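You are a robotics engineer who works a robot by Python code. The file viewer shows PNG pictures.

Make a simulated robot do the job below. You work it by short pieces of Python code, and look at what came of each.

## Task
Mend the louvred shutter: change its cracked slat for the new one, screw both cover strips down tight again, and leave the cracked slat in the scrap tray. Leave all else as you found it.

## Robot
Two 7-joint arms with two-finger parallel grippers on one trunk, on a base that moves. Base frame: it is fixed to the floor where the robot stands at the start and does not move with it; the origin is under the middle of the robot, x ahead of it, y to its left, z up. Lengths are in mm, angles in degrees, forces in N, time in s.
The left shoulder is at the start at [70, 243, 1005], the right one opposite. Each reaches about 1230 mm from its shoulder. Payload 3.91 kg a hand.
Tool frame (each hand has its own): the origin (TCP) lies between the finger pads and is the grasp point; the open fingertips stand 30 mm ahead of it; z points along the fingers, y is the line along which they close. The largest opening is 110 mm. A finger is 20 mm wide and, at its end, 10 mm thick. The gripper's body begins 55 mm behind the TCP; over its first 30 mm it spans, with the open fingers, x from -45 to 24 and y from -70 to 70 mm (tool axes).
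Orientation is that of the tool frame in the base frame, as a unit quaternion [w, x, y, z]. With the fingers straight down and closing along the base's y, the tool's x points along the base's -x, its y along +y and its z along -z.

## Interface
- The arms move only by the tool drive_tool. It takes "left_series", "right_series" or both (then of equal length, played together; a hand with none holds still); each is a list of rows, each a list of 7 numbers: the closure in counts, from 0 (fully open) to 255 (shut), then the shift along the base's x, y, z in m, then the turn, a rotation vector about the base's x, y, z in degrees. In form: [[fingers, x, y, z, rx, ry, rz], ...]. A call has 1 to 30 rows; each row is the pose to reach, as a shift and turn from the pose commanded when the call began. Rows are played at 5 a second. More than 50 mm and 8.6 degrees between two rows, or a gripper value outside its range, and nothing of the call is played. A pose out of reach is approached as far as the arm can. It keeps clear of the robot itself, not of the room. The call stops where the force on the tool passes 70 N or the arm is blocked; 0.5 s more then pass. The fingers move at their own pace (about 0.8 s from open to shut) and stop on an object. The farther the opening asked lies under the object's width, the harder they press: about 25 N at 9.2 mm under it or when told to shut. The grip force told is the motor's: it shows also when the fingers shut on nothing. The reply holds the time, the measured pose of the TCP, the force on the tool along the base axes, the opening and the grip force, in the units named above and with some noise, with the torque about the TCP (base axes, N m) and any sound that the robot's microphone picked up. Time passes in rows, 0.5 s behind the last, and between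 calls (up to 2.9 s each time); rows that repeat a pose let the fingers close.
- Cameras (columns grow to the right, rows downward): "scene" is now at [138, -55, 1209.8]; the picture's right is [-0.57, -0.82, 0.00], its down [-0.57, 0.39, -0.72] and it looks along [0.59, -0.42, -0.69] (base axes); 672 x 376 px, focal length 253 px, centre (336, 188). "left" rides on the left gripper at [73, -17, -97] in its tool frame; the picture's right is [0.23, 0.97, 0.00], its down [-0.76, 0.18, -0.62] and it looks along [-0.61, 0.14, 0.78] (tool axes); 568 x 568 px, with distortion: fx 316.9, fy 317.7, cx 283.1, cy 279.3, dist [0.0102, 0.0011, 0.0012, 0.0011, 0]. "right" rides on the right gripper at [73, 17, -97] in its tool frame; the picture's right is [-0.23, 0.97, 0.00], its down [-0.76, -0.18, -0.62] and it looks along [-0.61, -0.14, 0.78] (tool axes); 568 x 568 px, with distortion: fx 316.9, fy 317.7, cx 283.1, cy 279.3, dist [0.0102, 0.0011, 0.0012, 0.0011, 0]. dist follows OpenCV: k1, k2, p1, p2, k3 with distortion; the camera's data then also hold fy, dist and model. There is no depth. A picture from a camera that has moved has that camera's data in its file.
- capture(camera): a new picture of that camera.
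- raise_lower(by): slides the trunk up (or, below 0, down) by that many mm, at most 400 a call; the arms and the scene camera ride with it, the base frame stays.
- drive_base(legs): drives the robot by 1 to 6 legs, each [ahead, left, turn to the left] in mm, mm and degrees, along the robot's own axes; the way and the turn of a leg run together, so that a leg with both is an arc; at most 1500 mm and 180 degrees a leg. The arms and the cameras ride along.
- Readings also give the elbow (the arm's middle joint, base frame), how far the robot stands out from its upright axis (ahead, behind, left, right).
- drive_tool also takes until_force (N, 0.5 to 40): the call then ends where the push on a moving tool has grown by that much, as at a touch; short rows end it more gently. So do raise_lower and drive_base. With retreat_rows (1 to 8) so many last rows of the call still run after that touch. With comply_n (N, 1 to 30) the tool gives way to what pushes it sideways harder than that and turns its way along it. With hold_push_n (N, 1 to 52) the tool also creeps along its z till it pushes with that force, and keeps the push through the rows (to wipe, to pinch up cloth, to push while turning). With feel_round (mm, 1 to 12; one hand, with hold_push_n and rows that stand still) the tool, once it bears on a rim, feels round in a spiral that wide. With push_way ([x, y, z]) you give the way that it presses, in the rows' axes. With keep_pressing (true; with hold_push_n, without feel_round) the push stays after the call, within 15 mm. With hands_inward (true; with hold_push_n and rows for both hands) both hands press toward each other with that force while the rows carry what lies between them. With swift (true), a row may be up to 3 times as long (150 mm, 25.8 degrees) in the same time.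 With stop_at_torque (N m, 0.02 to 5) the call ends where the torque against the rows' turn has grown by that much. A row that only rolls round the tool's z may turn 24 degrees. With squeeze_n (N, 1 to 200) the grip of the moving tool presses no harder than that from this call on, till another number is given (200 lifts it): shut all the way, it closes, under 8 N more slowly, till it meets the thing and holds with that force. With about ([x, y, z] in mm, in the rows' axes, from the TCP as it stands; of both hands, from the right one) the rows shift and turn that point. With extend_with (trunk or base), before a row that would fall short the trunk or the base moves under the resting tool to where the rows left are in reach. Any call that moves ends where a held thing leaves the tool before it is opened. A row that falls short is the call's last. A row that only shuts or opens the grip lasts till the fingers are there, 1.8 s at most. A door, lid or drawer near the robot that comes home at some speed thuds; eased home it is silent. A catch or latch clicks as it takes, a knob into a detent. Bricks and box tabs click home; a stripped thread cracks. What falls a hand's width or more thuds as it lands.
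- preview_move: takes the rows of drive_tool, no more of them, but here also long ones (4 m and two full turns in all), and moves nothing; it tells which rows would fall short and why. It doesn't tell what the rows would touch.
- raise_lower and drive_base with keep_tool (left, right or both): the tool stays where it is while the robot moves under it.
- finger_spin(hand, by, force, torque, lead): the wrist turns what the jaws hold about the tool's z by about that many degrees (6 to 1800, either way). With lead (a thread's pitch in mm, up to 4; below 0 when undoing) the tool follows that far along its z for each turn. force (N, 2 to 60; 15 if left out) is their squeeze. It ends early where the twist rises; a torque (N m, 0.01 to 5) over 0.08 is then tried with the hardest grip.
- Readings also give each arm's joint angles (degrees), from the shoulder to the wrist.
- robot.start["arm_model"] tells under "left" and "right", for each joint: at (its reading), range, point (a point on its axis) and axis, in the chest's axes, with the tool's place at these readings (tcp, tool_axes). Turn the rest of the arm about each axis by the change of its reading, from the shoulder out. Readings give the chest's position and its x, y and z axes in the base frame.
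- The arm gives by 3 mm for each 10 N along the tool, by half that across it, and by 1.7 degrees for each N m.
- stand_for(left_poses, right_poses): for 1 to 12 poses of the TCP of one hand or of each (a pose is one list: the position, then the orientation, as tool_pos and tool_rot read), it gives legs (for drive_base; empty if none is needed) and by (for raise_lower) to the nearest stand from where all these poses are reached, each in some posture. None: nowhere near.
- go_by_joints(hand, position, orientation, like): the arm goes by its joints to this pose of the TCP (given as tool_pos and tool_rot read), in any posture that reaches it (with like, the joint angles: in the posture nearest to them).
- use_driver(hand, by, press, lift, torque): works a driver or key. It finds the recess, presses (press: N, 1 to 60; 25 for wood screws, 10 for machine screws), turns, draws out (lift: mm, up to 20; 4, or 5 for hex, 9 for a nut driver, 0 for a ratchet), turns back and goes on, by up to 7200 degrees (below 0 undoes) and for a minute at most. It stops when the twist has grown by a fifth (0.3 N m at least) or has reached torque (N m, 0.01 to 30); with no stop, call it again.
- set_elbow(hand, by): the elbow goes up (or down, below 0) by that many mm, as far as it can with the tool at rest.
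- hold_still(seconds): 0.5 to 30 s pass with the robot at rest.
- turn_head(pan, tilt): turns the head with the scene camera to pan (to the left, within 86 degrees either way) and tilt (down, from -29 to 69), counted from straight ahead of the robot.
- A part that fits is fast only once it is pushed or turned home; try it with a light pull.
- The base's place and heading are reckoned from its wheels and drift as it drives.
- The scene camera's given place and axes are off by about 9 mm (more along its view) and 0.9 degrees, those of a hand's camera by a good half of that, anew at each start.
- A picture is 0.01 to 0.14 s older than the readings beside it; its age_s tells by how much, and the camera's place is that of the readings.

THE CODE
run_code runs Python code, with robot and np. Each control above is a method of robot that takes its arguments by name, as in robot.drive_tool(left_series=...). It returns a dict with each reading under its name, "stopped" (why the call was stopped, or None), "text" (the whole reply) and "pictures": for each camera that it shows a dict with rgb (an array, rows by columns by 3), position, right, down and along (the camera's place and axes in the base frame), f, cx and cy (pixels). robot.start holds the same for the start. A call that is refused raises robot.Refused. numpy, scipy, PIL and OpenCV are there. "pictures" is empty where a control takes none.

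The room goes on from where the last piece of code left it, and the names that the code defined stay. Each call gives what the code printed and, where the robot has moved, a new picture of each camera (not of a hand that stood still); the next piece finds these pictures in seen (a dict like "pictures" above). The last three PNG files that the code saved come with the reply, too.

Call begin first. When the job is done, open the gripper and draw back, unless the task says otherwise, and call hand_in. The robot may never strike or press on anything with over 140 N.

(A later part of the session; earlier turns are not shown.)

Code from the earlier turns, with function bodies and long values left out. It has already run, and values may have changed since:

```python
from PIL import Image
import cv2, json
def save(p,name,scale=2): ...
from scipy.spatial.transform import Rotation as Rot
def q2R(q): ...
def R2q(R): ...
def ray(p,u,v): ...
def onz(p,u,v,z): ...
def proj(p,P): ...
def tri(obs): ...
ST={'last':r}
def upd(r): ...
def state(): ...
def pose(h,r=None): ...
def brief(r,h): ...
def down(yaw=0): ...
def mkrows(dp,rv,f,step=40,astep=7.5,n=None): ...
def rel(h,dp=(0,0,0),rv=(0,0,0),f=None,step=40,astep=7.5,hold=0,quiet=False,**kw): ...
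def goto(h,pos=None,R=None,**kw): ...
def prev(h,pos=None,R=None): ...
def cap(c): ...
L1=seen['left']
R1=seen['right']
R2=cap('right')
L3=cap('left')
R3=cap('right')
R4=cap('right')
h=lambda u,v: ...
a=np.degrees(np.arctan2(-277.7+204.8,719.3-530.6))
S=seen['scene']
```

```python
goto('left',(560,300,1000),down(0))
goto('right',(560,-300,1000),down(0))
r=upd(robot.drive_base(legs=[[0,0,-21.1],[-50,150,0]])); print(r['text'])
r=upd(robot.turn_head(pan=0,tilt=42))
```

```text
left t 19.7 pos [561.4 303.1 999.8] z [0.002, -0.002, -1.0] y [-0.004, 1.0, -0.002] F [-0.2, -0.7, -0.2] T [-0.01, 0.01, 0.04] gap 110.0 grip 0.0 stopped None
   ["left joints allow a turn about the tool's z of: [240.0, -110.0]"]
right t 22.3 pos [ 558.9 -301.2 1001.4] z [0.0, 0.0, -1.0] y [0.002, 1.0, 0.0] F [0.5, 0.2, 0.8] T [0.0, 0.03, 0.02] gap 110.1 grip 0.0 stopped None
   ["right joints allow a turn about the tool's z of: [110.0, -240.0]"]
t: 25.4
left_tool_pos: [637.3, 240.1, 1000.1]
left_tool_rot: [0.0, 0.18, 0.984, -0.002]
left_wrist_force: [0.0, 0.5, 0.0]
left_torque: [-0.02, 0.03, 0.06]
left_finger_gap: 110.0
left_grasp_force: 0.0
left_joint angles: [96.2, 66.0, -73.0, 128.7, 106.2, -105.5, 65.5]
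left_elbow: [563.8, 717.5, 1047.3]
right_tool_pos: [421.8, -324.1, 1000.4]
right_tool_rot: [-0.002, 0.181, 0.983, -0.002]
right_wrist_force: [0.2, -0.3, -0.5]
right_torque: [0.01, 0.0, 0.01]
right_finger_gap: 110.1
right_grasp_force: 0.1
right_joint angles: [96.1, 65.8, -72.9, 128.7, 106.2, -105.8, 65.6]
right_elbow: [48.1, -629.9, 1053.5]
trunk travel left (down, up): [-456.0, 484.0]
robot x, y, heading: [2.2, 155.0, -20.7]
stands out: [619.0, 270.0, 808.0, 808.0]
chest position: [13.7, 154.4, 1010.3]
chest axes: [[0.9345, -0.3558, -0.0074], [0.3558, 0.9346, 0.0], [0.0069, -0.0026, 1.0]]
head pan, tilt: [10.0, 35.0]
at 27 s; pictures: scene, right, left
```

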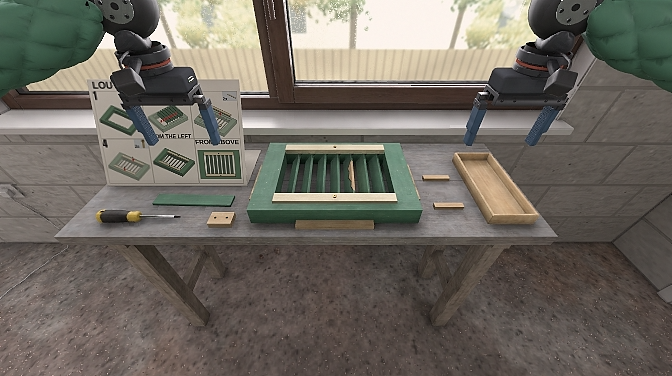

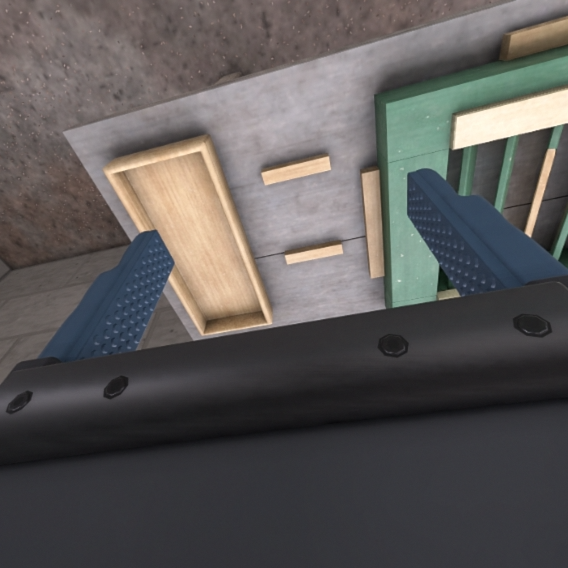

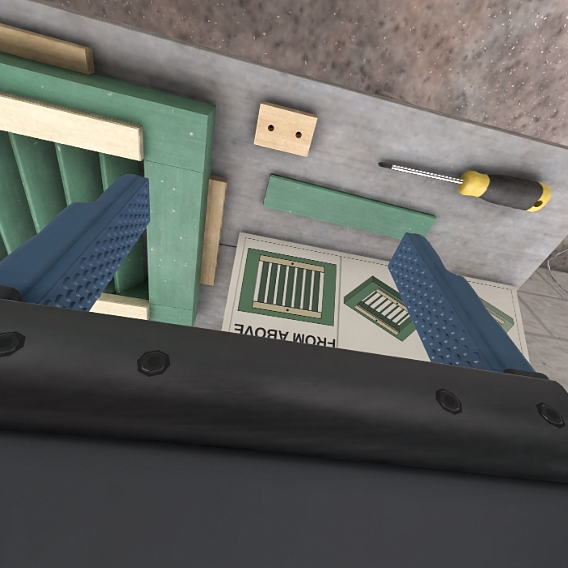

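```python
YAW=-21.1
RW=Rot.from_euler('z',YAW,degrees=True); OW=np.array([2.,155.,0.])   # bench frame -> base
def toW(p): return RW.inv().apply(np.array(p,float)-OW)
def toB(p): return RW.apply(np.array(p,float))+OW
def pose(h,r=None):
    r=r or ST['last']
    return toW(r[h+'_tool_pos']), RW.inv()*q2R(r[h+'_tool_rot'])
def force(h,r=None):
    r=r or ST['last']; return RW.inv().apply(r[h+'_wrist_force'])
def torque(h,r=None):
    r=r or ST['last']; return RW.inv().apply(r[h+'_torque'])
def brief(r,h):
    p,R=pose(h,r); M=R.as_matrix()
    print(h,'t',r['t'],'pos',p.round(1).tolist(),'z',M[:,2].round(3).tolist(),'y',M[:,1].round(3).tolist(),'F',force(h,r).round(1).tolist(),'T',torque(h,r).round(2).tolist(),'gap',r[h+'_finger_gap'],'grip',r[h+'_grasp_force'],'stopped',r['stopped'])
    ex=[l for l in r['text'].split('\n') if not any(l.startswith(k) for k in ['t:','left_','right_','trunk travel','robot x','stands out','chest ','head pan','left joints allow','right joints allow'])]
    if ex: print('  ',ex)
def mkrows(dp,rv,f,step=40,astep=7.5,n=None):
    dp=RW.apply(np.array(dp,float)); rv=RW.apply(np.array(rv,float))
    n=n or max(1,int(np.ceil(max(np.linalg.norm(dp)/step,np.linalg.norm(rv)/astep))))
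    return [[f,*(dp*(i+1)/n/1000).tolist(),*(rv*(i+1)/n).tolist()] for i in range(n)]
CAL={'left':np.zeros(6),'right':np.zeros(6)}
def wcam(p,c=None,r=None):
    q=dict(p); q['position']=toW(p['position'])
    for k in ['right','down','along']: q[k]=RW.inv().apply(np.array(p[k],float))
    q['raw']={k:q[k].copy() for k in ['position','right','down','along']}; q['cam']=c
    if r is not None and c in('left','right'): q['tool']=pose(c,r)
    return recal(q)
def recal(q,x=None):
    if q['cam'] not in CAL: return q
    x=CAL[q['cam']] if x is None else x
    w=q['raw']; M=Rot.from_matrix(np.array([w['right'],w['down'],w['along']]).T)
    q['position']=w['position']+M.apply(x[:3]); M2=(M*Rot.from_rotvec(x[3:6],degrees=True)).as_matrix()
    q['right'],q['down'],q['along']=M2.T
    return q
def cap(c,wait=0):
    if wait: upd(robot.hold_still(seconds=wait))
    r=robot.capture(camera=c)
    if 'left_tool_pos' in r: upd(r)
    return wcam(r['pictures'][c],c,ST['last'])
r=robot.capture(camera='right'); print(r.keys(), r['text'])
def lookat(h,P,dist,yaw,tx=0,ty=0,uv=(284,130)):
    # pose of the tool so that P shows at pixel uv from distance dist
    R=Rot.from_euler('z',yaw,degrees=True)*Rot.from_euler('xy',[tx,ty],degrees=True)*q2R([0,0,1,0])
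    s=1 if h=='right' else -1
    c=np.array([73,17*s,-97.]); rt=np.array([-0.23*s,0.97,0]); dn=np.array([-0.76,-0.18*s,-0.62]); al=np.array([-0.61,-0.14*s,0.78])
    d=al+rt*(uv[0]-283)/317+dn*(uv[1]-279)/317; d/=np.linalg.norm(d)
    return np.array(P,float)-R.apply(c+d*dist),R
print(toW([791.9,-133.6,776.4]), toW(onz(R2,*h(762,190),776.4)))
NS=toW(onz(R2,*h(762,190),776.4)); FS=toW([791.9,-133.6,776.4])
CR=[]
for (dist,yaw,tx,ty,uv) in [(260,0,0,0,(284,60)),(190,0,0,0,(284,130)),(190,40,0,0,(200,100)),(190,80,0,0,(330,200))]:
    p,R=lookat('right',NS,dist,yaw,tx,ty,uv); print(p)
    goto('right',p,R); CR.append(cap('right',0.5))
def sheet(ps,name,sc=1,cols=2):
    ims=[Image.fromarray(p['rgb'] if isinstance(p,dict) else p) for p in ps]
    w,hh=ims[0].size; W=Image.new('RGB',(w*cols,hh*((len(ims)+cols-1)//cols)))
    for i,im in enumerate(ims): W.paste(im,((i%cols)*w,(i//cols)*hh))
    W.resize((int(W.width*sc),int(W.height*sc)),Image.LANCZOS).save(name)
sheet(CR,'a.png')
```

```text
dict_keys(['stopped', 'text', 'taken', 'pictures']) taken
[840.835  15.111 776.4  ] [607.27   16.114 776.4  ]
[661.882   1.816 938.735]
right t 29.3 pos [665.7, 4.1, 938.0] z [0.001, 0.004, -1.0] y [-0.002, 1.0, 0.004] F [-0.5, -0.2, 0.2] T [-0.01, -0.0, 0.01] gap 110.1 grip 0.0 stopped None
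[636.573   8.135 864.087]
right t 30.7 pos [635.9, 7.4, 865.6] z [0.004, 0.003, -1.0] y [-0.002, 1.0, 0.003] F [-0.3, -0.6, 0.4] T [0.01, -0.03, 0.0] gap 110.1 grip 0.0 stopped None
[628.733  73.718 862.371]
right t 32.8 pos [625.8, 73.0, 863.1] z [0.001, -0.002, -1.0] y [-0.643, 0.766, -0.002] F [-0.7, -0.6, -0.1] T [0.02, -0.02, 0.0] gap 110.1 grip 0.0 stopped None
[631.023   1.733 850.062]
right t 35.3 pos [631.5, 2.6, 847.6] z [-0.001, -0.002, -1.0] y [-0.985, 0.173, 0.001] F [0.5, -0.1, 0.1] T [-0.02, -0.02, 0.0] gap 110.1 grip 0.1 stopped None
at 36 s; pictures: scene, right, a.png
```

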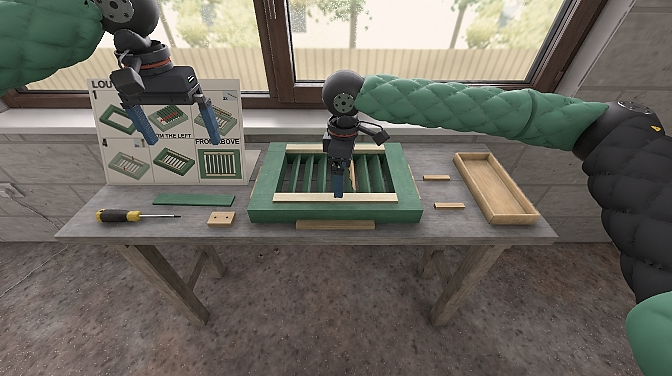

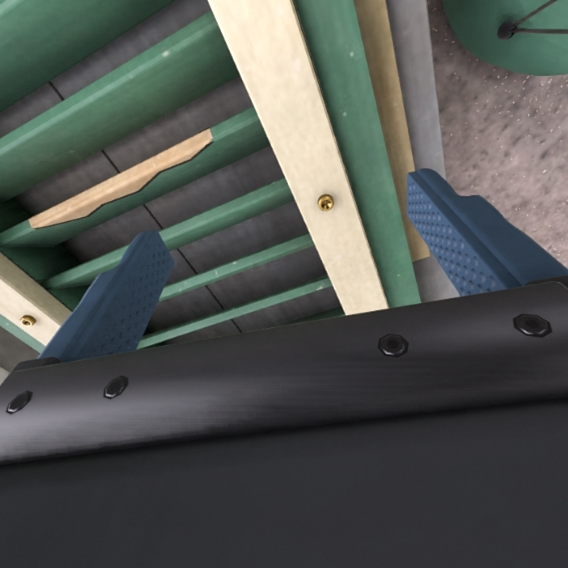

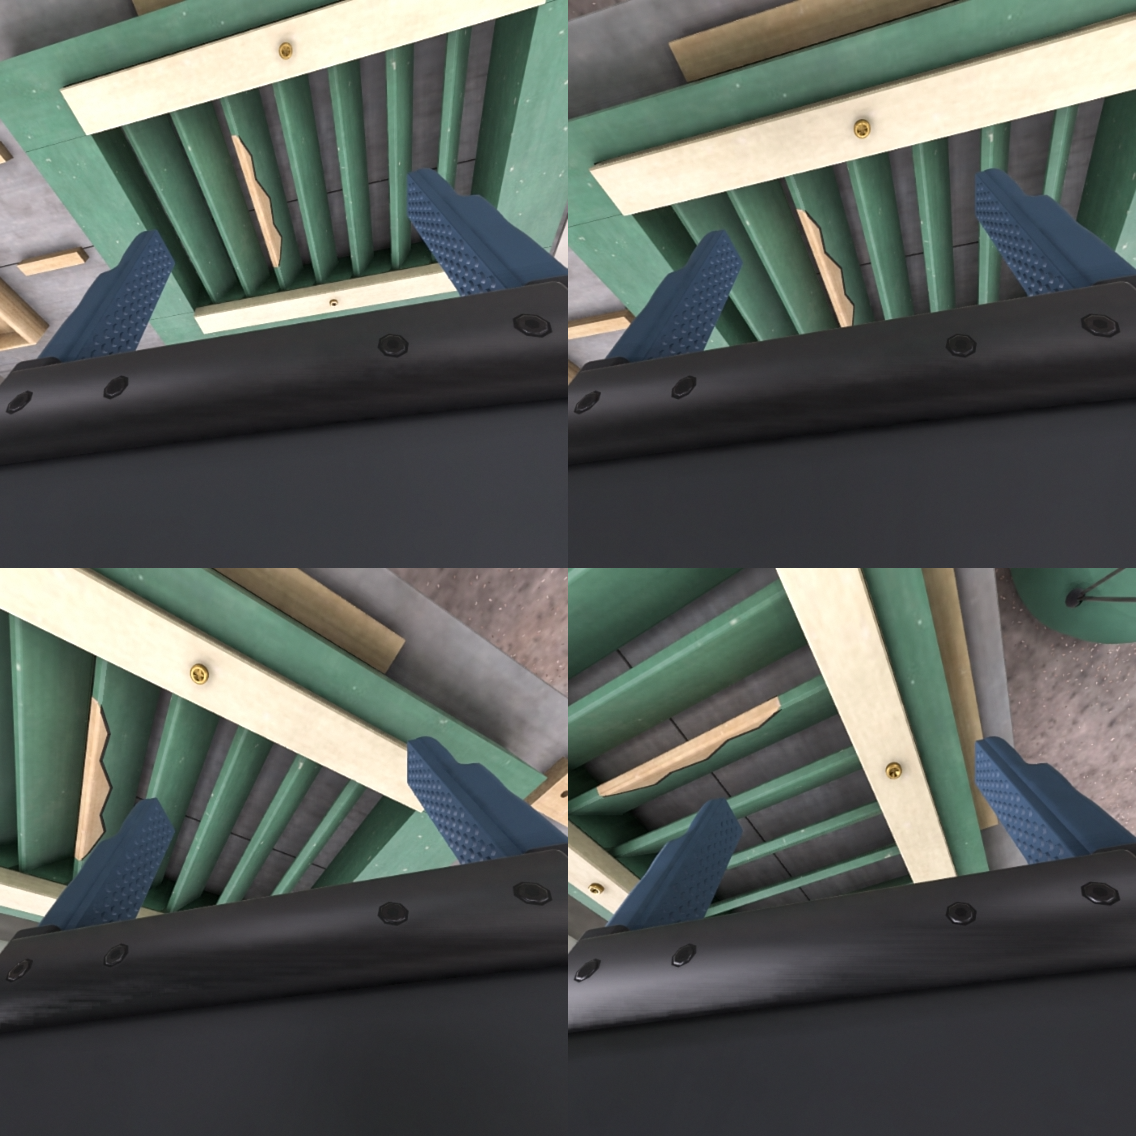

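```python
for (P,dist,yaw,tx,ty,uv) in [(NS,190,130,0,0,(284,130)),(NS,200,180,0,0,(284,180)),(NS,220,180,0,20,(200,80)),(NS,200,90,-20,0,(284,130)),(NS,200,0,0,25,(284,200)),(NS,200,-60,0,0,(350,100)),(NS,210,0,25,0,(284,130)),(NS,210,0,-25,0,(284,130)),(FS,190,0,0,0,(284,130)),(FS,200,80,0,0,(284,130))]:
    p,R=lookat('right',P,dist,yaw,tx,ty,uv)
    if p[2]<850: p[2]=850
    r=goto('right',p,R); CR.append(cap('right',0.5))
    if r['stopped']: break
sheet(CR[4:],'a.png',0.7,4)
```

```text
right t 37.8 pos [595.0, 42.0, 864.2] z [-0.001, 0.002, -1.0] y [-0.768, -0.64, -0.0] F [0.9, 0.5, -0.5] T [0.01, -0.01, 0.0] gap 110.1 grip 0.1 stopped None
right t 40.2 pos [605.7, 17.5, 865.8] z [-0.001, 0.006, -1.0] y [0.002, -1.0, -0.006] F [-0.4, -0.3, -0.5] T [0.01, -0.02, 0.0] gap 110.1 grip 0.0 stopped None
right t 41.7 pos [512.1, -16.2, 864.9] z [0.349, -0.002, -0.937] y [0.004, -1.0, 0.004] F [-0.1, 0.4, -0.3] T [-0.01, -0.05, 0.03] gap 110.1 grip 0.0 stopped None
right t 45.1 pos [579.7, 41.0, 872.4] z [0.34, 0.001, -0.94] y [-0.94, -0.001, -0.34] F [0.5, 0.2, 0.7] T [0.01, 0.0, 0.01] gap 110.1 grip 0.1 stopped None
right t 49.5 pos [633.3, 17.1, 856.3] z [-0.423, -0.0, -0.906] y [0.004, 1.0, -0.002] F [0.5, -0.5, -0.2] T [-0.01, 0.02, -0.01] gap 110.1 grip 0.1 stopped None
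right t 52.2 pos [586.2, -36.5, 874.3] z [-0.001, -0.002, -1.0] y [0.867, 0.498, -0.002] F [0.3, 1.0, 1.0] T [-0.0, -0.02, 0.0] gap 110.1 grip 0.1 stopped None
right t 55.0 pos [631.7, -35.1, 869.1] z [-0.004, 0.426, -0.905] y [-0.001, 0.905, 0.426] F [1.1, -0.6, 0.0] T [-0.01, 0.02, 0.0] gap 110.1 grip 0.0 stopped None
right t 57.9 pos [634.5, 58.1, 876.7] z [0.001, -0.427, -0.904] y [-0.005, 0.904, -0.427] F [0.0, 0.5, 0.4] T [0.0, 0.0, -0.01] gap 110.1 grip 0.1 stopped None
right t 60.8 pos [868.9, 5.8, 862.6] z [0.005, -0.003, -1.0] y [-0.002, 1.0, -0.003] F [0.6, -0.3, 0.3] T [-0.03, -0.01, -0.05] gap 110.1 grip 0.1 stopped None
right t 64.0 pos [852.5, 38.7, 875.2] z [-0.005, -0.006, -1.0] y [-0.985, 0.173, 0.004] F [0.0, 1.0, -0.2] T [0.02, -0.0, 0.0] gap 110.1 grip 0.0 stopped None
at 64 s; pictures: scene, right, a.png
```

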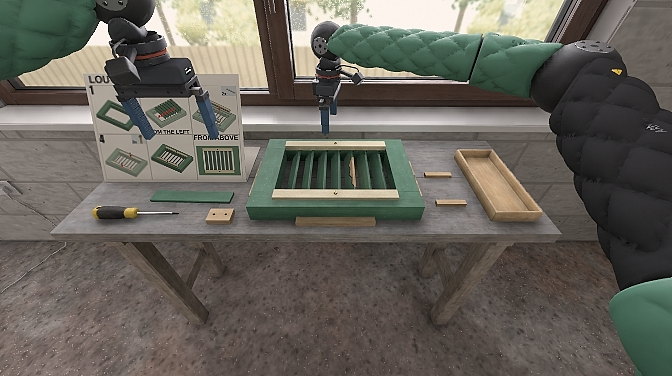

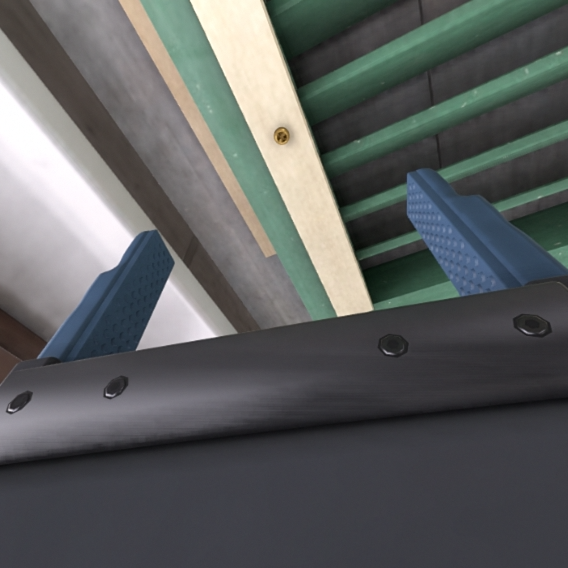

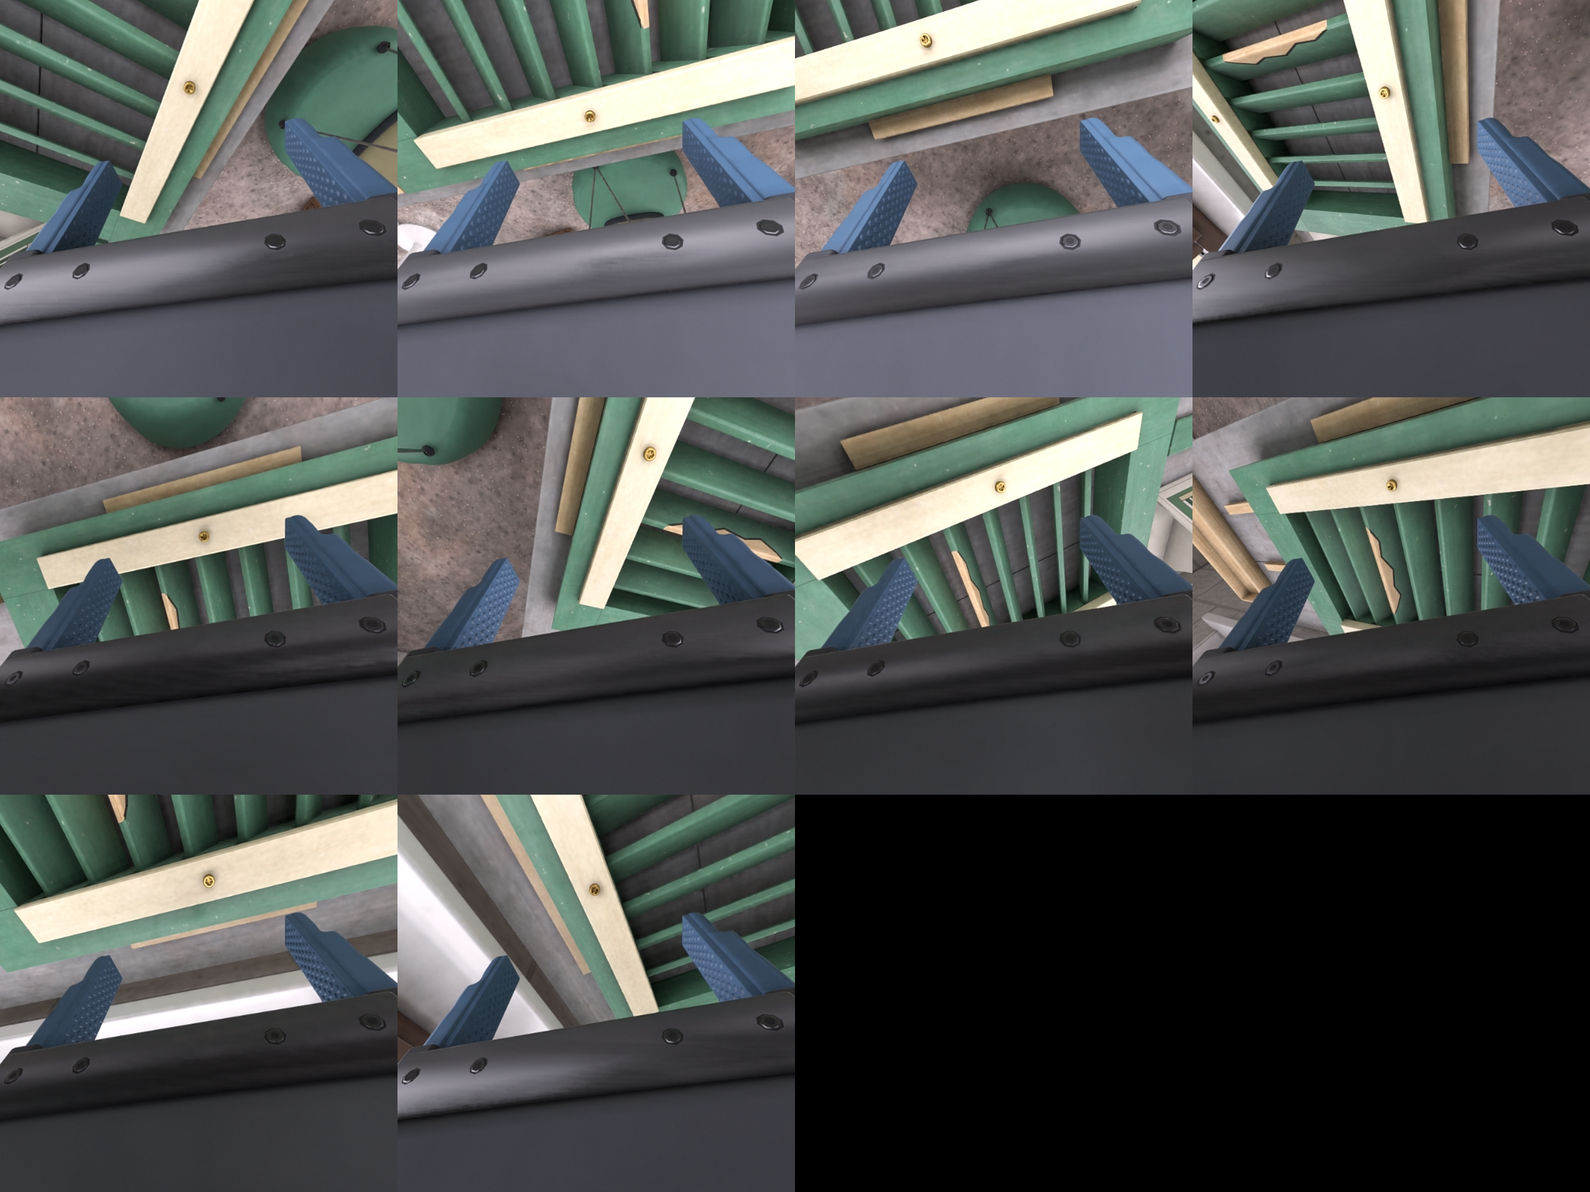

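```python
goto('right',(620,-330,950),down(0))
CL=[]
goto('left',(600,100,950),down(0))
for (P,dist,yaw,tx,ty,uv) in [(NS,260,0,0,0,(284,60)),(NS,190,0,0,0,(284,130)),(NS,190,-45,0,0,(360,100)),(NS,190,-90,0,0,(240,200)),(NS,190,-135,0,0,(284,130)),(NS,200,-180,0,0,(284,180)),(NS,220,-180,0,20,(360,80)),(NS,200,-90,20,0,(284,130)),(NS,200,0,0,25,(284,200)),(NS,200,60,0,0,(220,100)),(NS,210,0,25,0,(284,130)),(NS,210,0,-25,0,(284,130)),(FS,190,0,0,0,(284,130)),(FS,200,-60,0,0,(284,130))]:
    p,R=lookat('left',P,dist,yaw,tx,ty,uv)
    if p[2]<850: p[2]=850
    if P is FS: break
    r=goto('left',p,R); CL.append(cap('left',0.5))
    if r['stopped']: break
sheet(CL,'a.png',0.7,4)
S=cap('scene'); save(S,'b.png')
```

```text
right t 68.0 pos [620.5, -331.3, 951.4] z [0.004, 0.003, -1.0] y [0.004, 1.0, 0.003] F [-0.1, -0.7, 0.1] T [0.01, 0.01, 0.02] gap 110.1 grip 0.0 stopped None
left t 70.4 pos [597.3, 101.0, 949.3] z [-0.002, 0.002, -1.0] y [-0.0, 1.0, 0.002] F [0.1, 0.5, -0.6] T [-0.04, -0.01, 0.0] gap 110.0 grip 0.0 stopped None
left t 71.6 pos [661.6, 30.3, 939.1] z [-0.002, 0.002, -1.0] y [-0.0, 1.0, 0.002] F [-0.2, -0.5, 0.3] T [-0.02, 0.0, -0.02] gap 110.0 grip 0.1 stopped None
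left t 73.0 pos [637.2, 21.3, 864.7] z [0.006, -0.001, -1.0] y [-0.0, 1.0, -0.001] F [0.2, -0.7, 0.1] T [-0.0, -0.02, -0.01] gap 110.0 grip 0.0 stopped None
left t 75.3 pos [626.4, -39.0, 863.0] z [-0.003, 0.003, -1.0] y [0.708, 0.706, -0.001] F [0.3, 0.4, -0.2] T [-0.02, -0.02, 0.01] gap 110.0 grip 0.0 stopped None
left t 77.6 pos [632.1, 24.7, 850.8] z [-0.004, 0.001, -1.0] y [1.0, -0.004, -0.004] F [0.9, -0.8, -0.5] T [-0.01, 0.03, -0.01] gap 110.0 grip 0.2 stopped None
left t 79.6 pos [590.5, -9.7, 863.3] z [-0.003, -0.002, -1.0] y [0.707, -0.707, -0.001] F [0.2, 0.8, -0.2] T [-0.01, 0.05, 0.01] gap 110.0 grip 0.1 stopped None
left t 81.9 pos [604.5, 14.3, 865.5] z [0.002, 0.0, -1.0] y [0.0, -1.0, -0.0] F [0.8, 0.2, -0.8] T [-0.01, 0.01, -0.04] gap 110.0 grip 0.0 stopped None
left t 83.4 pos [513.1, 46.0, 867.2] z [0.347, -0.005, -0.938] y [0.002, -1.0, 0.006] F [-0.3, -0.8, 0.2] T [0.0, -0.01, 0.0] gap 110.0 grip 0.1 stopped None
left t 86.9 pos [579.2, -9.0, 869.5] z [0.344, -0.003, -0.939] y [0.939, -0.002, 0.344] F [0.5, -0.0, -0.5] T [-0.01, -0.03, 0.01] gap 110.0 grip 0.1 stopped None
left t 90.5 pos [635.4, 14.8, 857.6] z [-0.425, -0.001, -0.905] y [-0.007, 1.0, 0.002] F [-0.5, -0.4, 1.0] T [-0.03, 0.01, 0.02] gap 110.0 grip 0.0 stopped None
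left t 93.2 pos [586.0, 66.5, 872.8] z [-0.001, 0.002, -1.0] y [-0.863, 0.505, 0.002] F [-0.4, -0.3, 0.8] T [-0.05, 0.01, 0.03] gap 110.0 grip 0.1 stopped None
left t 96.0 pos [634.4, -22.2, 875.3] z [-0.002, 0.425, -0.905] y [-0.003, 0.905, 0.425] F [-0.5, -0.5, -0.3] T [-0.01, 0.02, 0.0] gap 110.0 grip 0.2 stopped None
left t 98.3 pos [630.3, 65.8, 872.4] z [0.0, -0.417, -0.909] y [0.0, 0.909, -0.417] F [0.0, 0.2, -0.2] T [0.01, -0.02, 0.01] gap 110.0 grip 0.1 stopped None
at 99 s; pictures: scene, right, left, a.png, b.png
```

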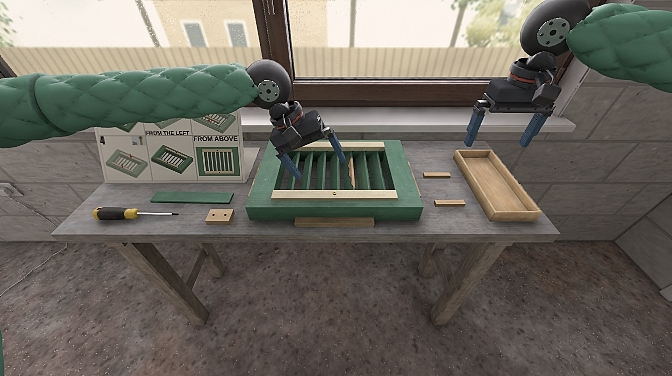

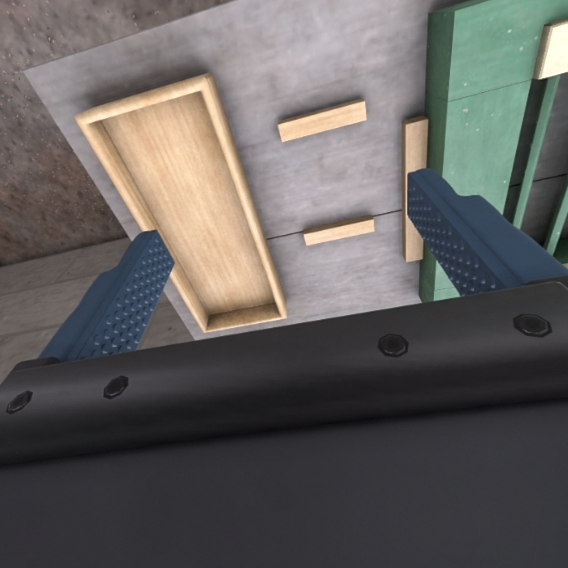

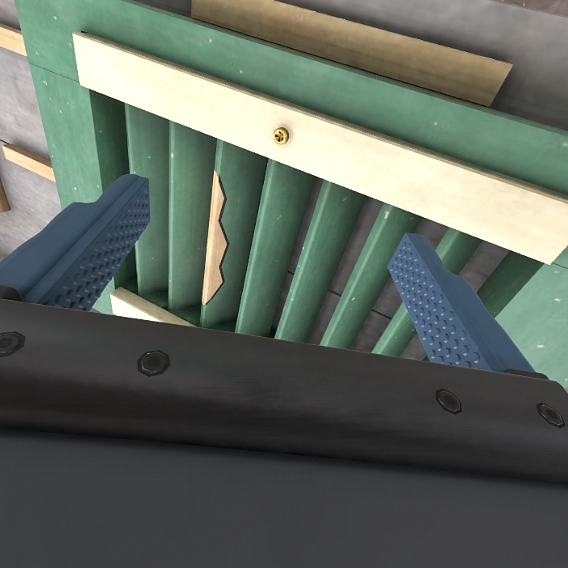

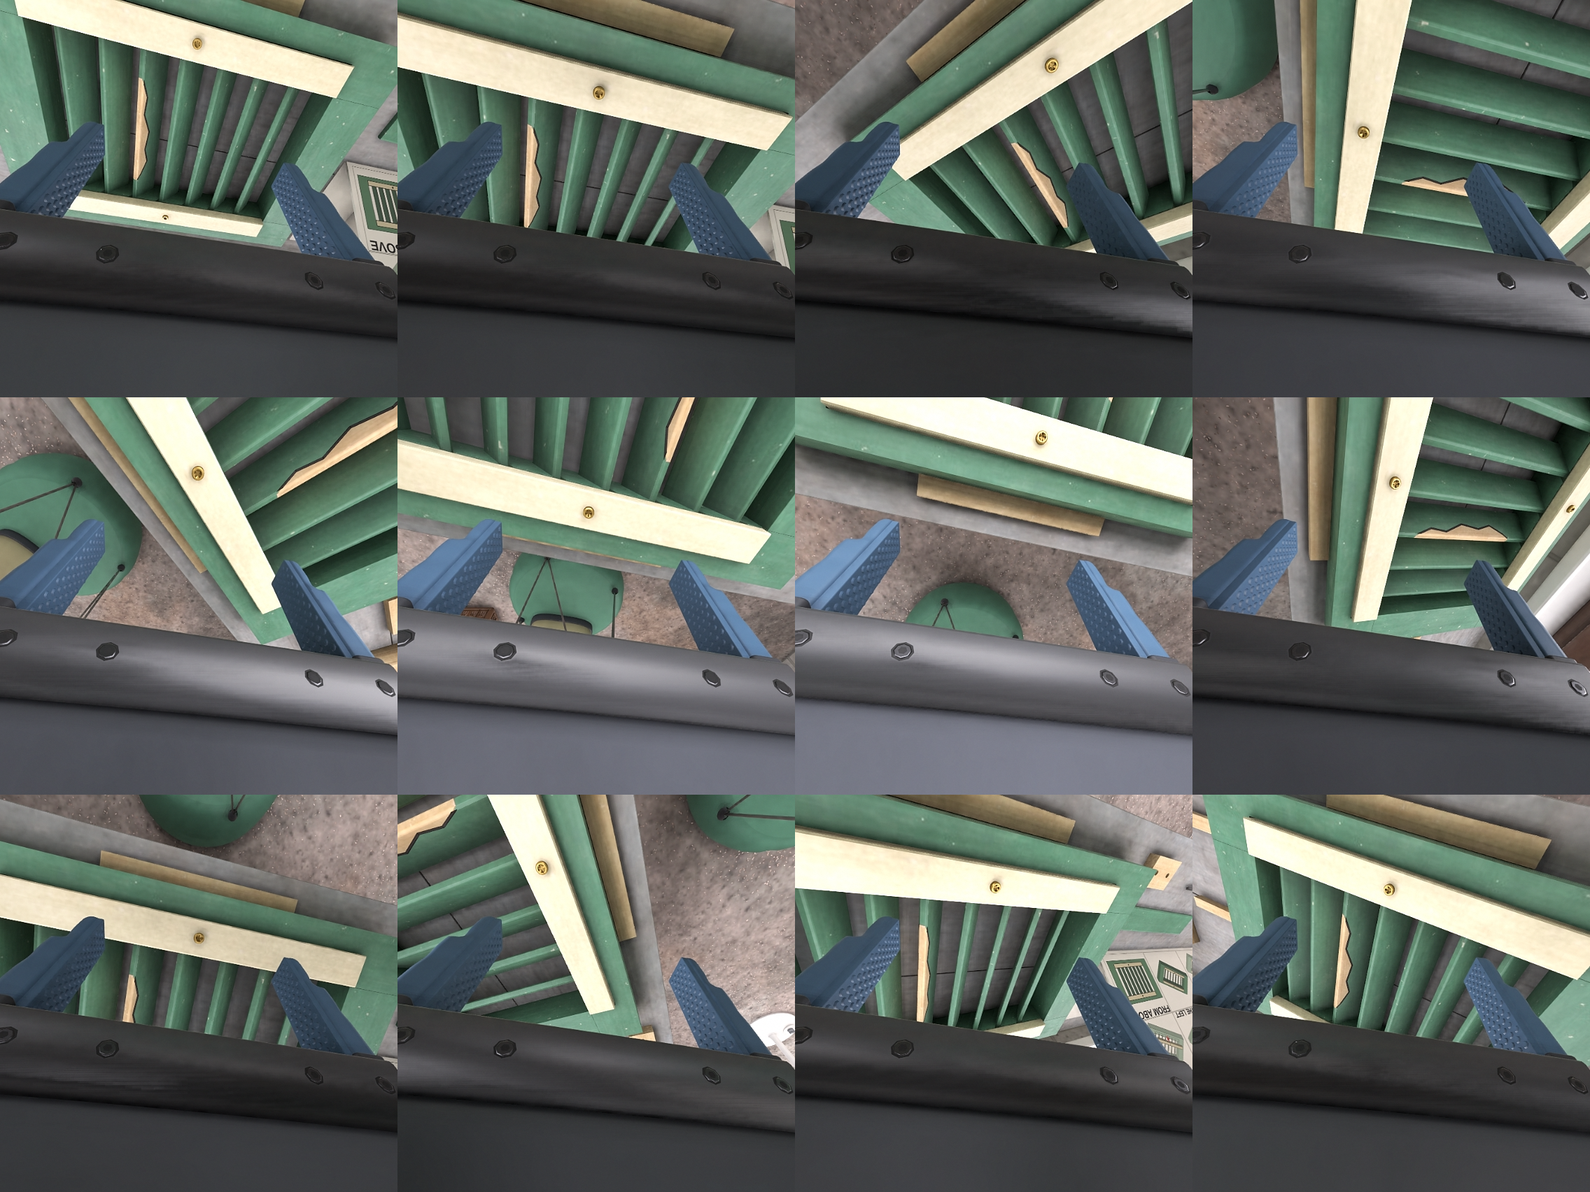

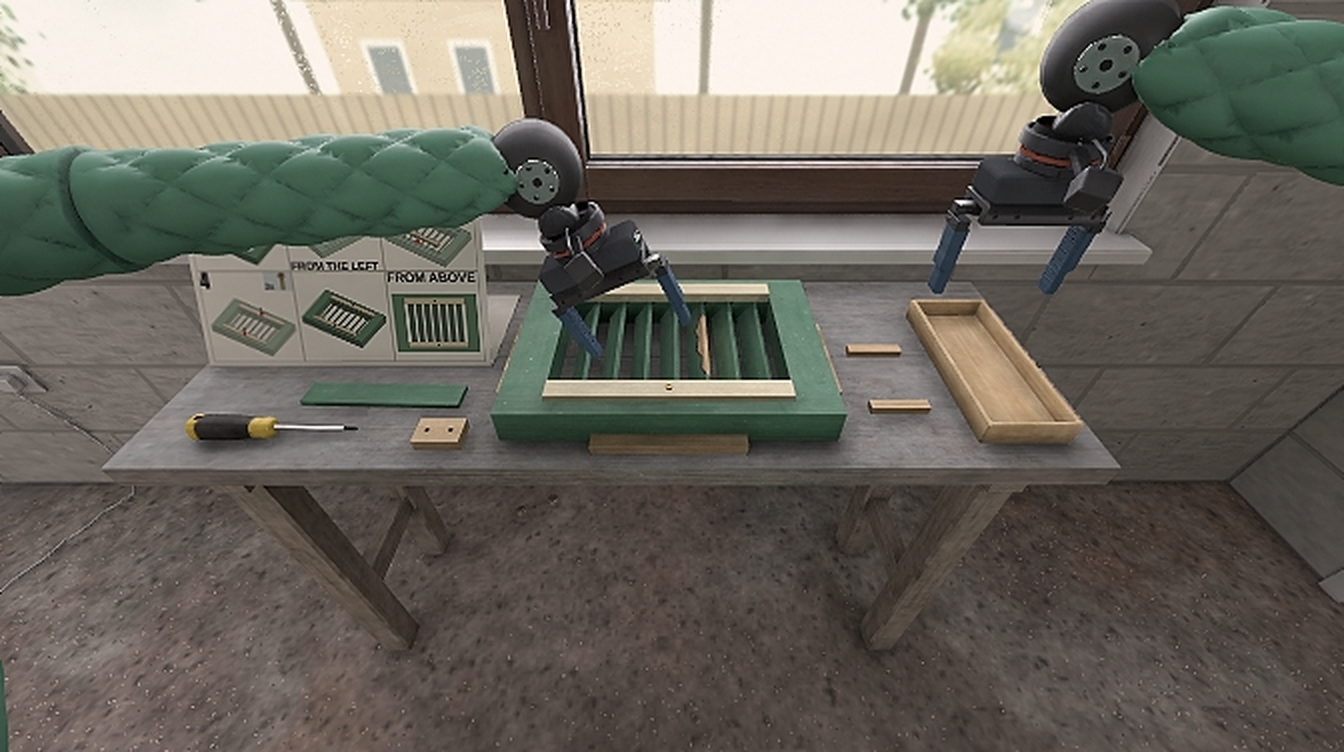

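```python
from scipy.optimize import least_squares
def find_screw(p,P,win=22):
    u,v=proj(p,P)[0]
    if not(8<u<560 and 8<v<560): return None
    if v> (350-(u)*0.14 if p['cam']=='right' else 300+u*0.14)-10: return None
    d=np.linalg.norm(np.array(P)-p['position']); 
    u0,v0=int(max(0,u-win)),int(max(0,v-win))
    c=p['rgb'][v0:int(v+win),u0:int(u+win)].astype(np.float32)
    c=cv2.resize(c,None,fx=4,fy=4,interpolation=cv2.INTER_CUBIC)
    R_,G,B=c[...,0],c[...,1],c[...,2]
    m=((B<0.58*R_)&(R_>G*0.98)&(R_>25)).astype(np.uint8)
    m=cv2.morphologyEx(m,cv2.MORPH_CLOSE,np.ones((7,7),np.uint8))
    cs,_=cv2.findContours(m,cv2.RETR_EXTERNAL,cv2.CHAIN_APPROX_NONE)
    if not cs: return None
    k=max(cs,key=cv2.contourArea); hull=cv2.convexHull(k); M=cv2.moments(hull)
    if M['m00']<200: return None
    return (M['m10']/M['m00']+0.5)/4-0.5+u0,(M['m01']/M['m00']+0.5)/4-0.5+v0, 2*np.sqrt(M['m00']/np.pi)/4*d/317
def crop(p,u,v,w=20,sc=6,marks=()):
    im=Image.fromarray(p['rgb']).crop((int(u-w),int(v-w),int(u-w)+2*w,int(v-w)+2*w)).resize((2*w*sc,2*w*sc),Image.BICUBIC)
    a=np.array(im)
    for (mu,mv) in marks:
        cv2.drawMarker(a,(int(round((mu-int(u-w)+0.5)*sc-0.5)),int(round((mv-int(v-w)+0.5)*sc-0.5))),(255,0,0),cv2.MARKER_CROSS,10,1)
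    return a
OBS=[];crs=[]
for p in CR+CL:
    for j,P in enumerate([NS,FS]):
        f=find_screw(p,P)
        if f: OBS.append((p,j,f[0],f[1])); crs.append(crop(p,f[0],f[1],16,5,[f[:2]])); print(p['cam'],j,np.round(f,1))
sheet(crs,'a.png',1,8)
def resid(x):
    out=[]
    for p,j,u,v in OBS:
        q=recal(dict(p),x[:6] if p['cam']=='left' else x[6:12])
        out+=list(proj(q,x[12+3*j:15+3*j])[0]-[u,v])
    out+=list(x[:12]/np.array([3,3,3,.4,.4,.4]*2)*0.5)
    return np.array(out)
s=least_squares(resid,np.r_[np.zeros(12),NS,FS],loss='soft_l1')
print(s.x.round(2)); print(s.fun[:-12].reshape(-1,2).round(1).tolist())
```

```text
right 0 [285.1  50.2  11.8]
right 0 [293.6 128.2  10.3]
right 0 [199.2 105.3  11.2]
right 0 [325.4 201.9   9.3]
right 1 [ 28.2 319.7  10.4]
right 0 [271.1 124.9  10. ]
right 0 [274.7 166.3   9.5]
right 0 [188.2  61.8   8.3]
right 0 [274.9 131.5   9.2]
right 1 [ 32.2 169.9  10.3]
right 0 [291.1 198.3   9.2]
right 0 [358.9  83.7   8.8]
right 0 [292.2 127.3   9.6]
right 0 [284.7 125.3  10.1]
right 1 [297.9 122.1  10.2]
right 1 [281.3 135.3  10.1]
left 0 [281.4  62.1  12. ]
left 1 [235.9 309.9   7.5]
left 0 [287.3 132.2  10.7]
left 0 [366.4  93.   12.1]
left 0 [244.  188.7  10.2]
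left 0 [282.3 110.6   9.6]
left 0 [272.7 165.    9.7]
left 0 [351.   63.5   7. ]
left 0 [288.3 121.5  10.2]
left 1 [539.8 159.1  11.6]
left 0 [283.8 204.6   9.5]
left 0 [206.1 104.1  11.5]
left 0 [285.5 131.4  10.2]
left 0 [281.2 134.9  10.2]
[  0.39   2.84   4.49   0.04   0.44   0.4    0.9    5.11   1.76  -0.07
   0.17   0.38 612.27  20.59 778.74 844.56  21.66 779.7 ]
[[-1.1, -0.7], [-0.6, -0.2], [0.2, -1.4], [-0.3, -0.0], [-0.1, 1.4], [0.4, -0.0], [2.4, 1.5], [0.4, -1.2], [1.8, -0.7], [0.8, -0.4], [-1.3, -0.4], [-0.3, -0.1], [-1.7, 0.6], [0.1, 1.3], [-0.6, 2.0], [1.0, 0.0], [1.3, 0.1], [0.5, -0.3], [1.1, 0.6], [0.3, 0.2], [-1.3, -1.9], [0.8, -5.4], [-1.1, 0.6], [-0.8, -3.8], [0.4, 0.6], [-0.3, 0.1], [-0.5, -0.8], [-0.9, 2.0], [-0.2, 1.2], [0.9, 0.2]]
at 99 s; pictures: a.png
```

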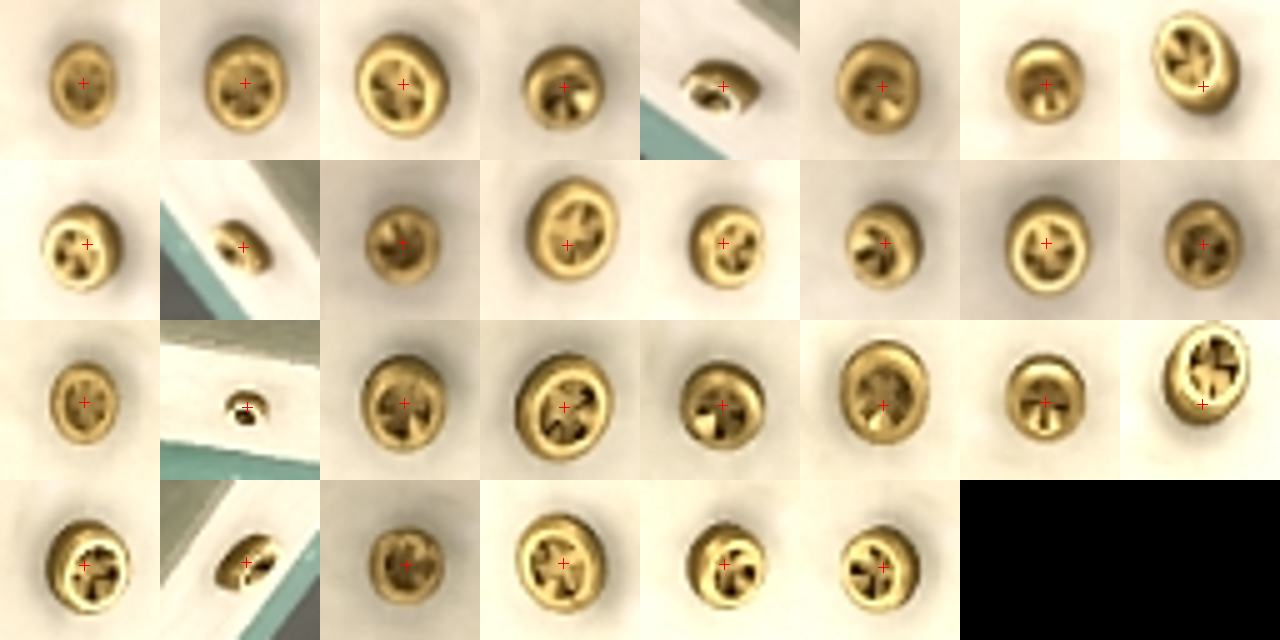

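```python
CAL['left']=s.x[:6]; CAL['right']=s.x[6:12]; NS=s.x[12:15]; FS=s.x[15:18]
for p in CR+CL: recal(p)
def find_screw(p,P,win=15):
    u,v=proj(p,P)[0]
    if not(15<u<553 and 15<v<560): return None
    if v> (370-(u)*0.15 if p['cam']=='right' else 300+u*0.14)-15: return None
    d=np.linalg.norm(np.array(P)-p['position']); 
    u0,v0=int(max(0,u-win)),int(max(0,v-win))
    c=p['rgb'][v0:int(v+win)+1,u0:int(u+win)+1].astype(np.float32)
    c=cv2.resize(c,None,fx=4,fy=4,interpolation=cv2.INTER_CUBIC)
    R_,G,B=c[...,0],c[...,1],c[...,2]
    bg=np.percentile(B,65)
    m=((B<0.68*bg)&(R_>G*0.98)&(B<0.78*R_)).astype(np.uint8)
    yy,xx=np.mgrid[:m.shape[0],:m.shape[1]]
    m[np.hypot(xx/4+u0-u,yy/4+v0-v)>win]=0
    n,lab,st,ce=cv2.connectedComponentsWithStats(m)
    keep=[i for i in range(1,n) if st[i,4]>30]
    if not keep: return None
    pts=np.argwhere(np.isin(lab,keep))[:,::-1].astype(np.int32)
    hull=cv2.convexHull(pts); M=cv2.moments(hull)
    if M['m00']<200: return None
    return (M['m10']/M['m00']+0.5)/4-0.5+u0,(M['m01']/M['m00']+0.5)/4-0.5+v0, 2*np.sqrt(M['m00']/np.pi)/4*d/317
OBS=[];crs=[]
for p in CR+CL:
    for j,P in enumerate([NS,FS]):
        f=find_screw(p,P)
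        if f and np.linalg.norm(P-p['position'])<270: OBS.append((p,j,f[0],f[1])); crs.append(crop(p,f[0],f[1],16,5,[f[:2]]))
sheet(crs,'a.png',1,8)
s=least_squares(resid,np.r_[np.zeros(12),NS,FS],loss='soft_l1')
print(s.x.round(2)); print(s.fun[:-12].reshape(-1,2).round(1).tolist())
print(np.sqrt(np.diag(np.linalg.inv(s.jac.T@s.jac)))*0.6)
```

```text
[  0.8    2.73   2.49  -0.35   0.28   0.54   2.56   5.68   2.76   0.05
  -0.45   0.53 612.56  20.72 779.47 845.17  22.21 777.61]
[[-0.6, -0.9], [-0.3, -0.1], [-0.6, -0.8], [-0.2, 0.1], [0.1, -0.8], [2.3, 1.2], [0.1, 1.0], [1.0, -0.9], [-0.8, -0.4], [0.1, 1.3], [-0.6, -0.0], [0.1, 1.4], [0.4, 0.4], [0.4, -0.4], [1.0, 0.0], [0.4, 1.5], [0.3, 0.4], [-0.5, -2.3], [0.9, -3.6], [-1.2, 0.5], [-1.5, -0.5], [1.0, 0.0], [-0.2, -1.4], [-1.2, 2.5], [0.0, 1.2], [0.4, -0.2]]
[1.209 0.924 1.038 0.275 0.346 0.246 1.184 0.979 0.908 0.308 0.356 0.201
 0.101 0.118 0.367 0.425 0.327 2.033]
at 99 s; pictures: a.png
```

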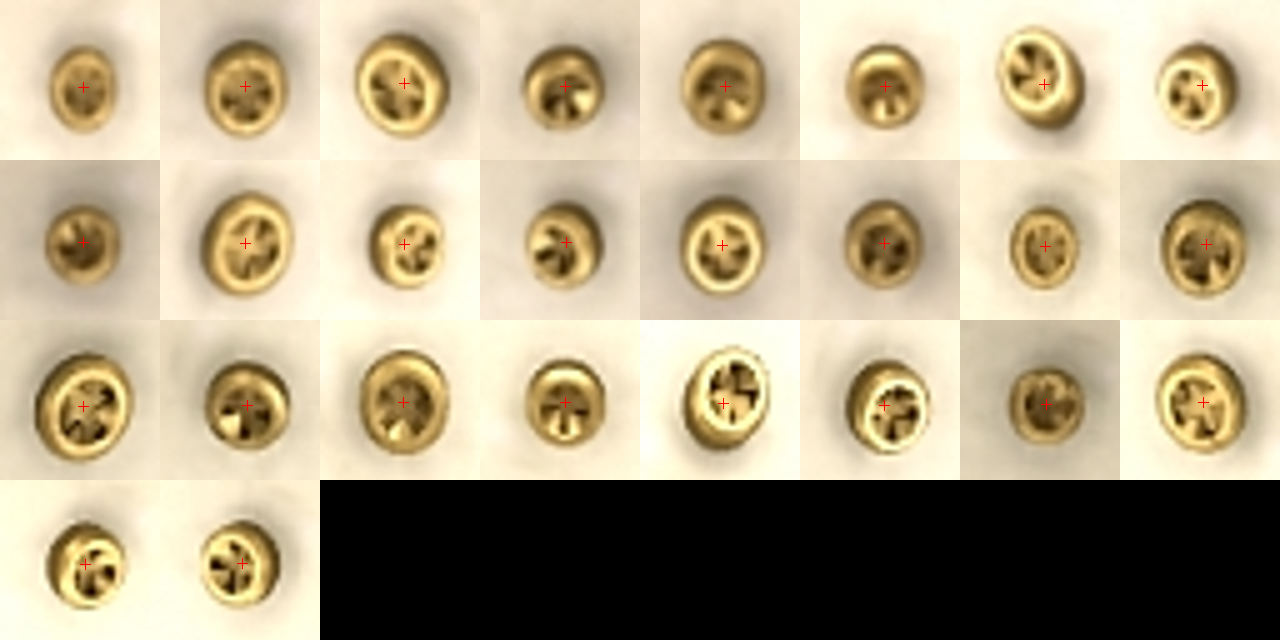

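```python
CAL['left']=s.x[:6].copy(); CAL['right']=s.x[6:12].copy(); NS=s.x[12:15].copy(); FS=s.x[15:18].copy()
goto('left',(600,330,930),down(0))
FP={'left':[],'right':[]}
for f in [0,120,200,255]:
    for hh in ['left','right']:
        r=rel(hh,f=f,hold=3,quiet=True); p=cap(hh); p['gap']=r[hh+'_finger_gap']; FP[hh].append(p); print(hh,f,p['gap'])
def tool2w(p,X): 
    t,R=p['tool']; return t+R.apply(np.array(X,float))
def overlay(p,segs=(),pts=(),box=None,sc=3):
    box=box or (0,0,p['rgb'].shape[1],p['rgb'].shape[0])
    a=np.array(Image.fromarray(p['rgb']).crop(box).resize((int((box[2]-box[0])*sc),int((box[3]-box[1])*sc)),Image.BICUBIC))
    T=lambda uv:(int(round((uv[0]-box[0]+0.5)*sc-0.5)),int(round((uv[1]-box[1]+0.5)*sc-0.5)))
    for A,B in segs:
        P=proj(p,np.linspace(A,B,8))
        for i in range(7): cv2.line(a,T(P[i]),T(P[i+1]),(255,0,0),1,cv2.LINE_AA)
    for X in pts: cv2.drawMarker(a,T(proj(p,X)[0]),(255,0,255),cv2.MARKER_CROSS,12,1)
    return a
def fsegs(p,g):
    S=[]
    for sg in(1,-1):
        y=sg*g/2
        for A,B in [((10,y,30),(-10,y,30)),((10,y,30),(10,y,-25)),((-10,y,30),(-10,y,-25)),((10,y,30),(10,y+sg*10,30))]:
            S.append((tool2w(p,A),tool2w(p,B)))
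    return S
for hh,n in [('left','a.png'),('right','b.png')]:
    sheet([overlay(p,fsegs(p,p['gap']),box=(100,140,480,370),sc=2.4) for p in FP[hh]],n)
```

```text
left t 101.2 pos [602.4, 330.2, 931.8] z [-0.003, -0.007, -1.0] y [0.002, 1.0, -0.007] F [-0.7, -0.6, 0.5] T [0.03, 0.0, -0.01] gap 110.0 grip 0.1 stopped None
left 0 110.0
right 0 110.1
left 120 58.4
right 120 58.4
left 200 24.3
right 200 23.5
left 255 0.0
right 255 0.2
at 112 s; pictures: scene, right, left, a.png, b.png
```

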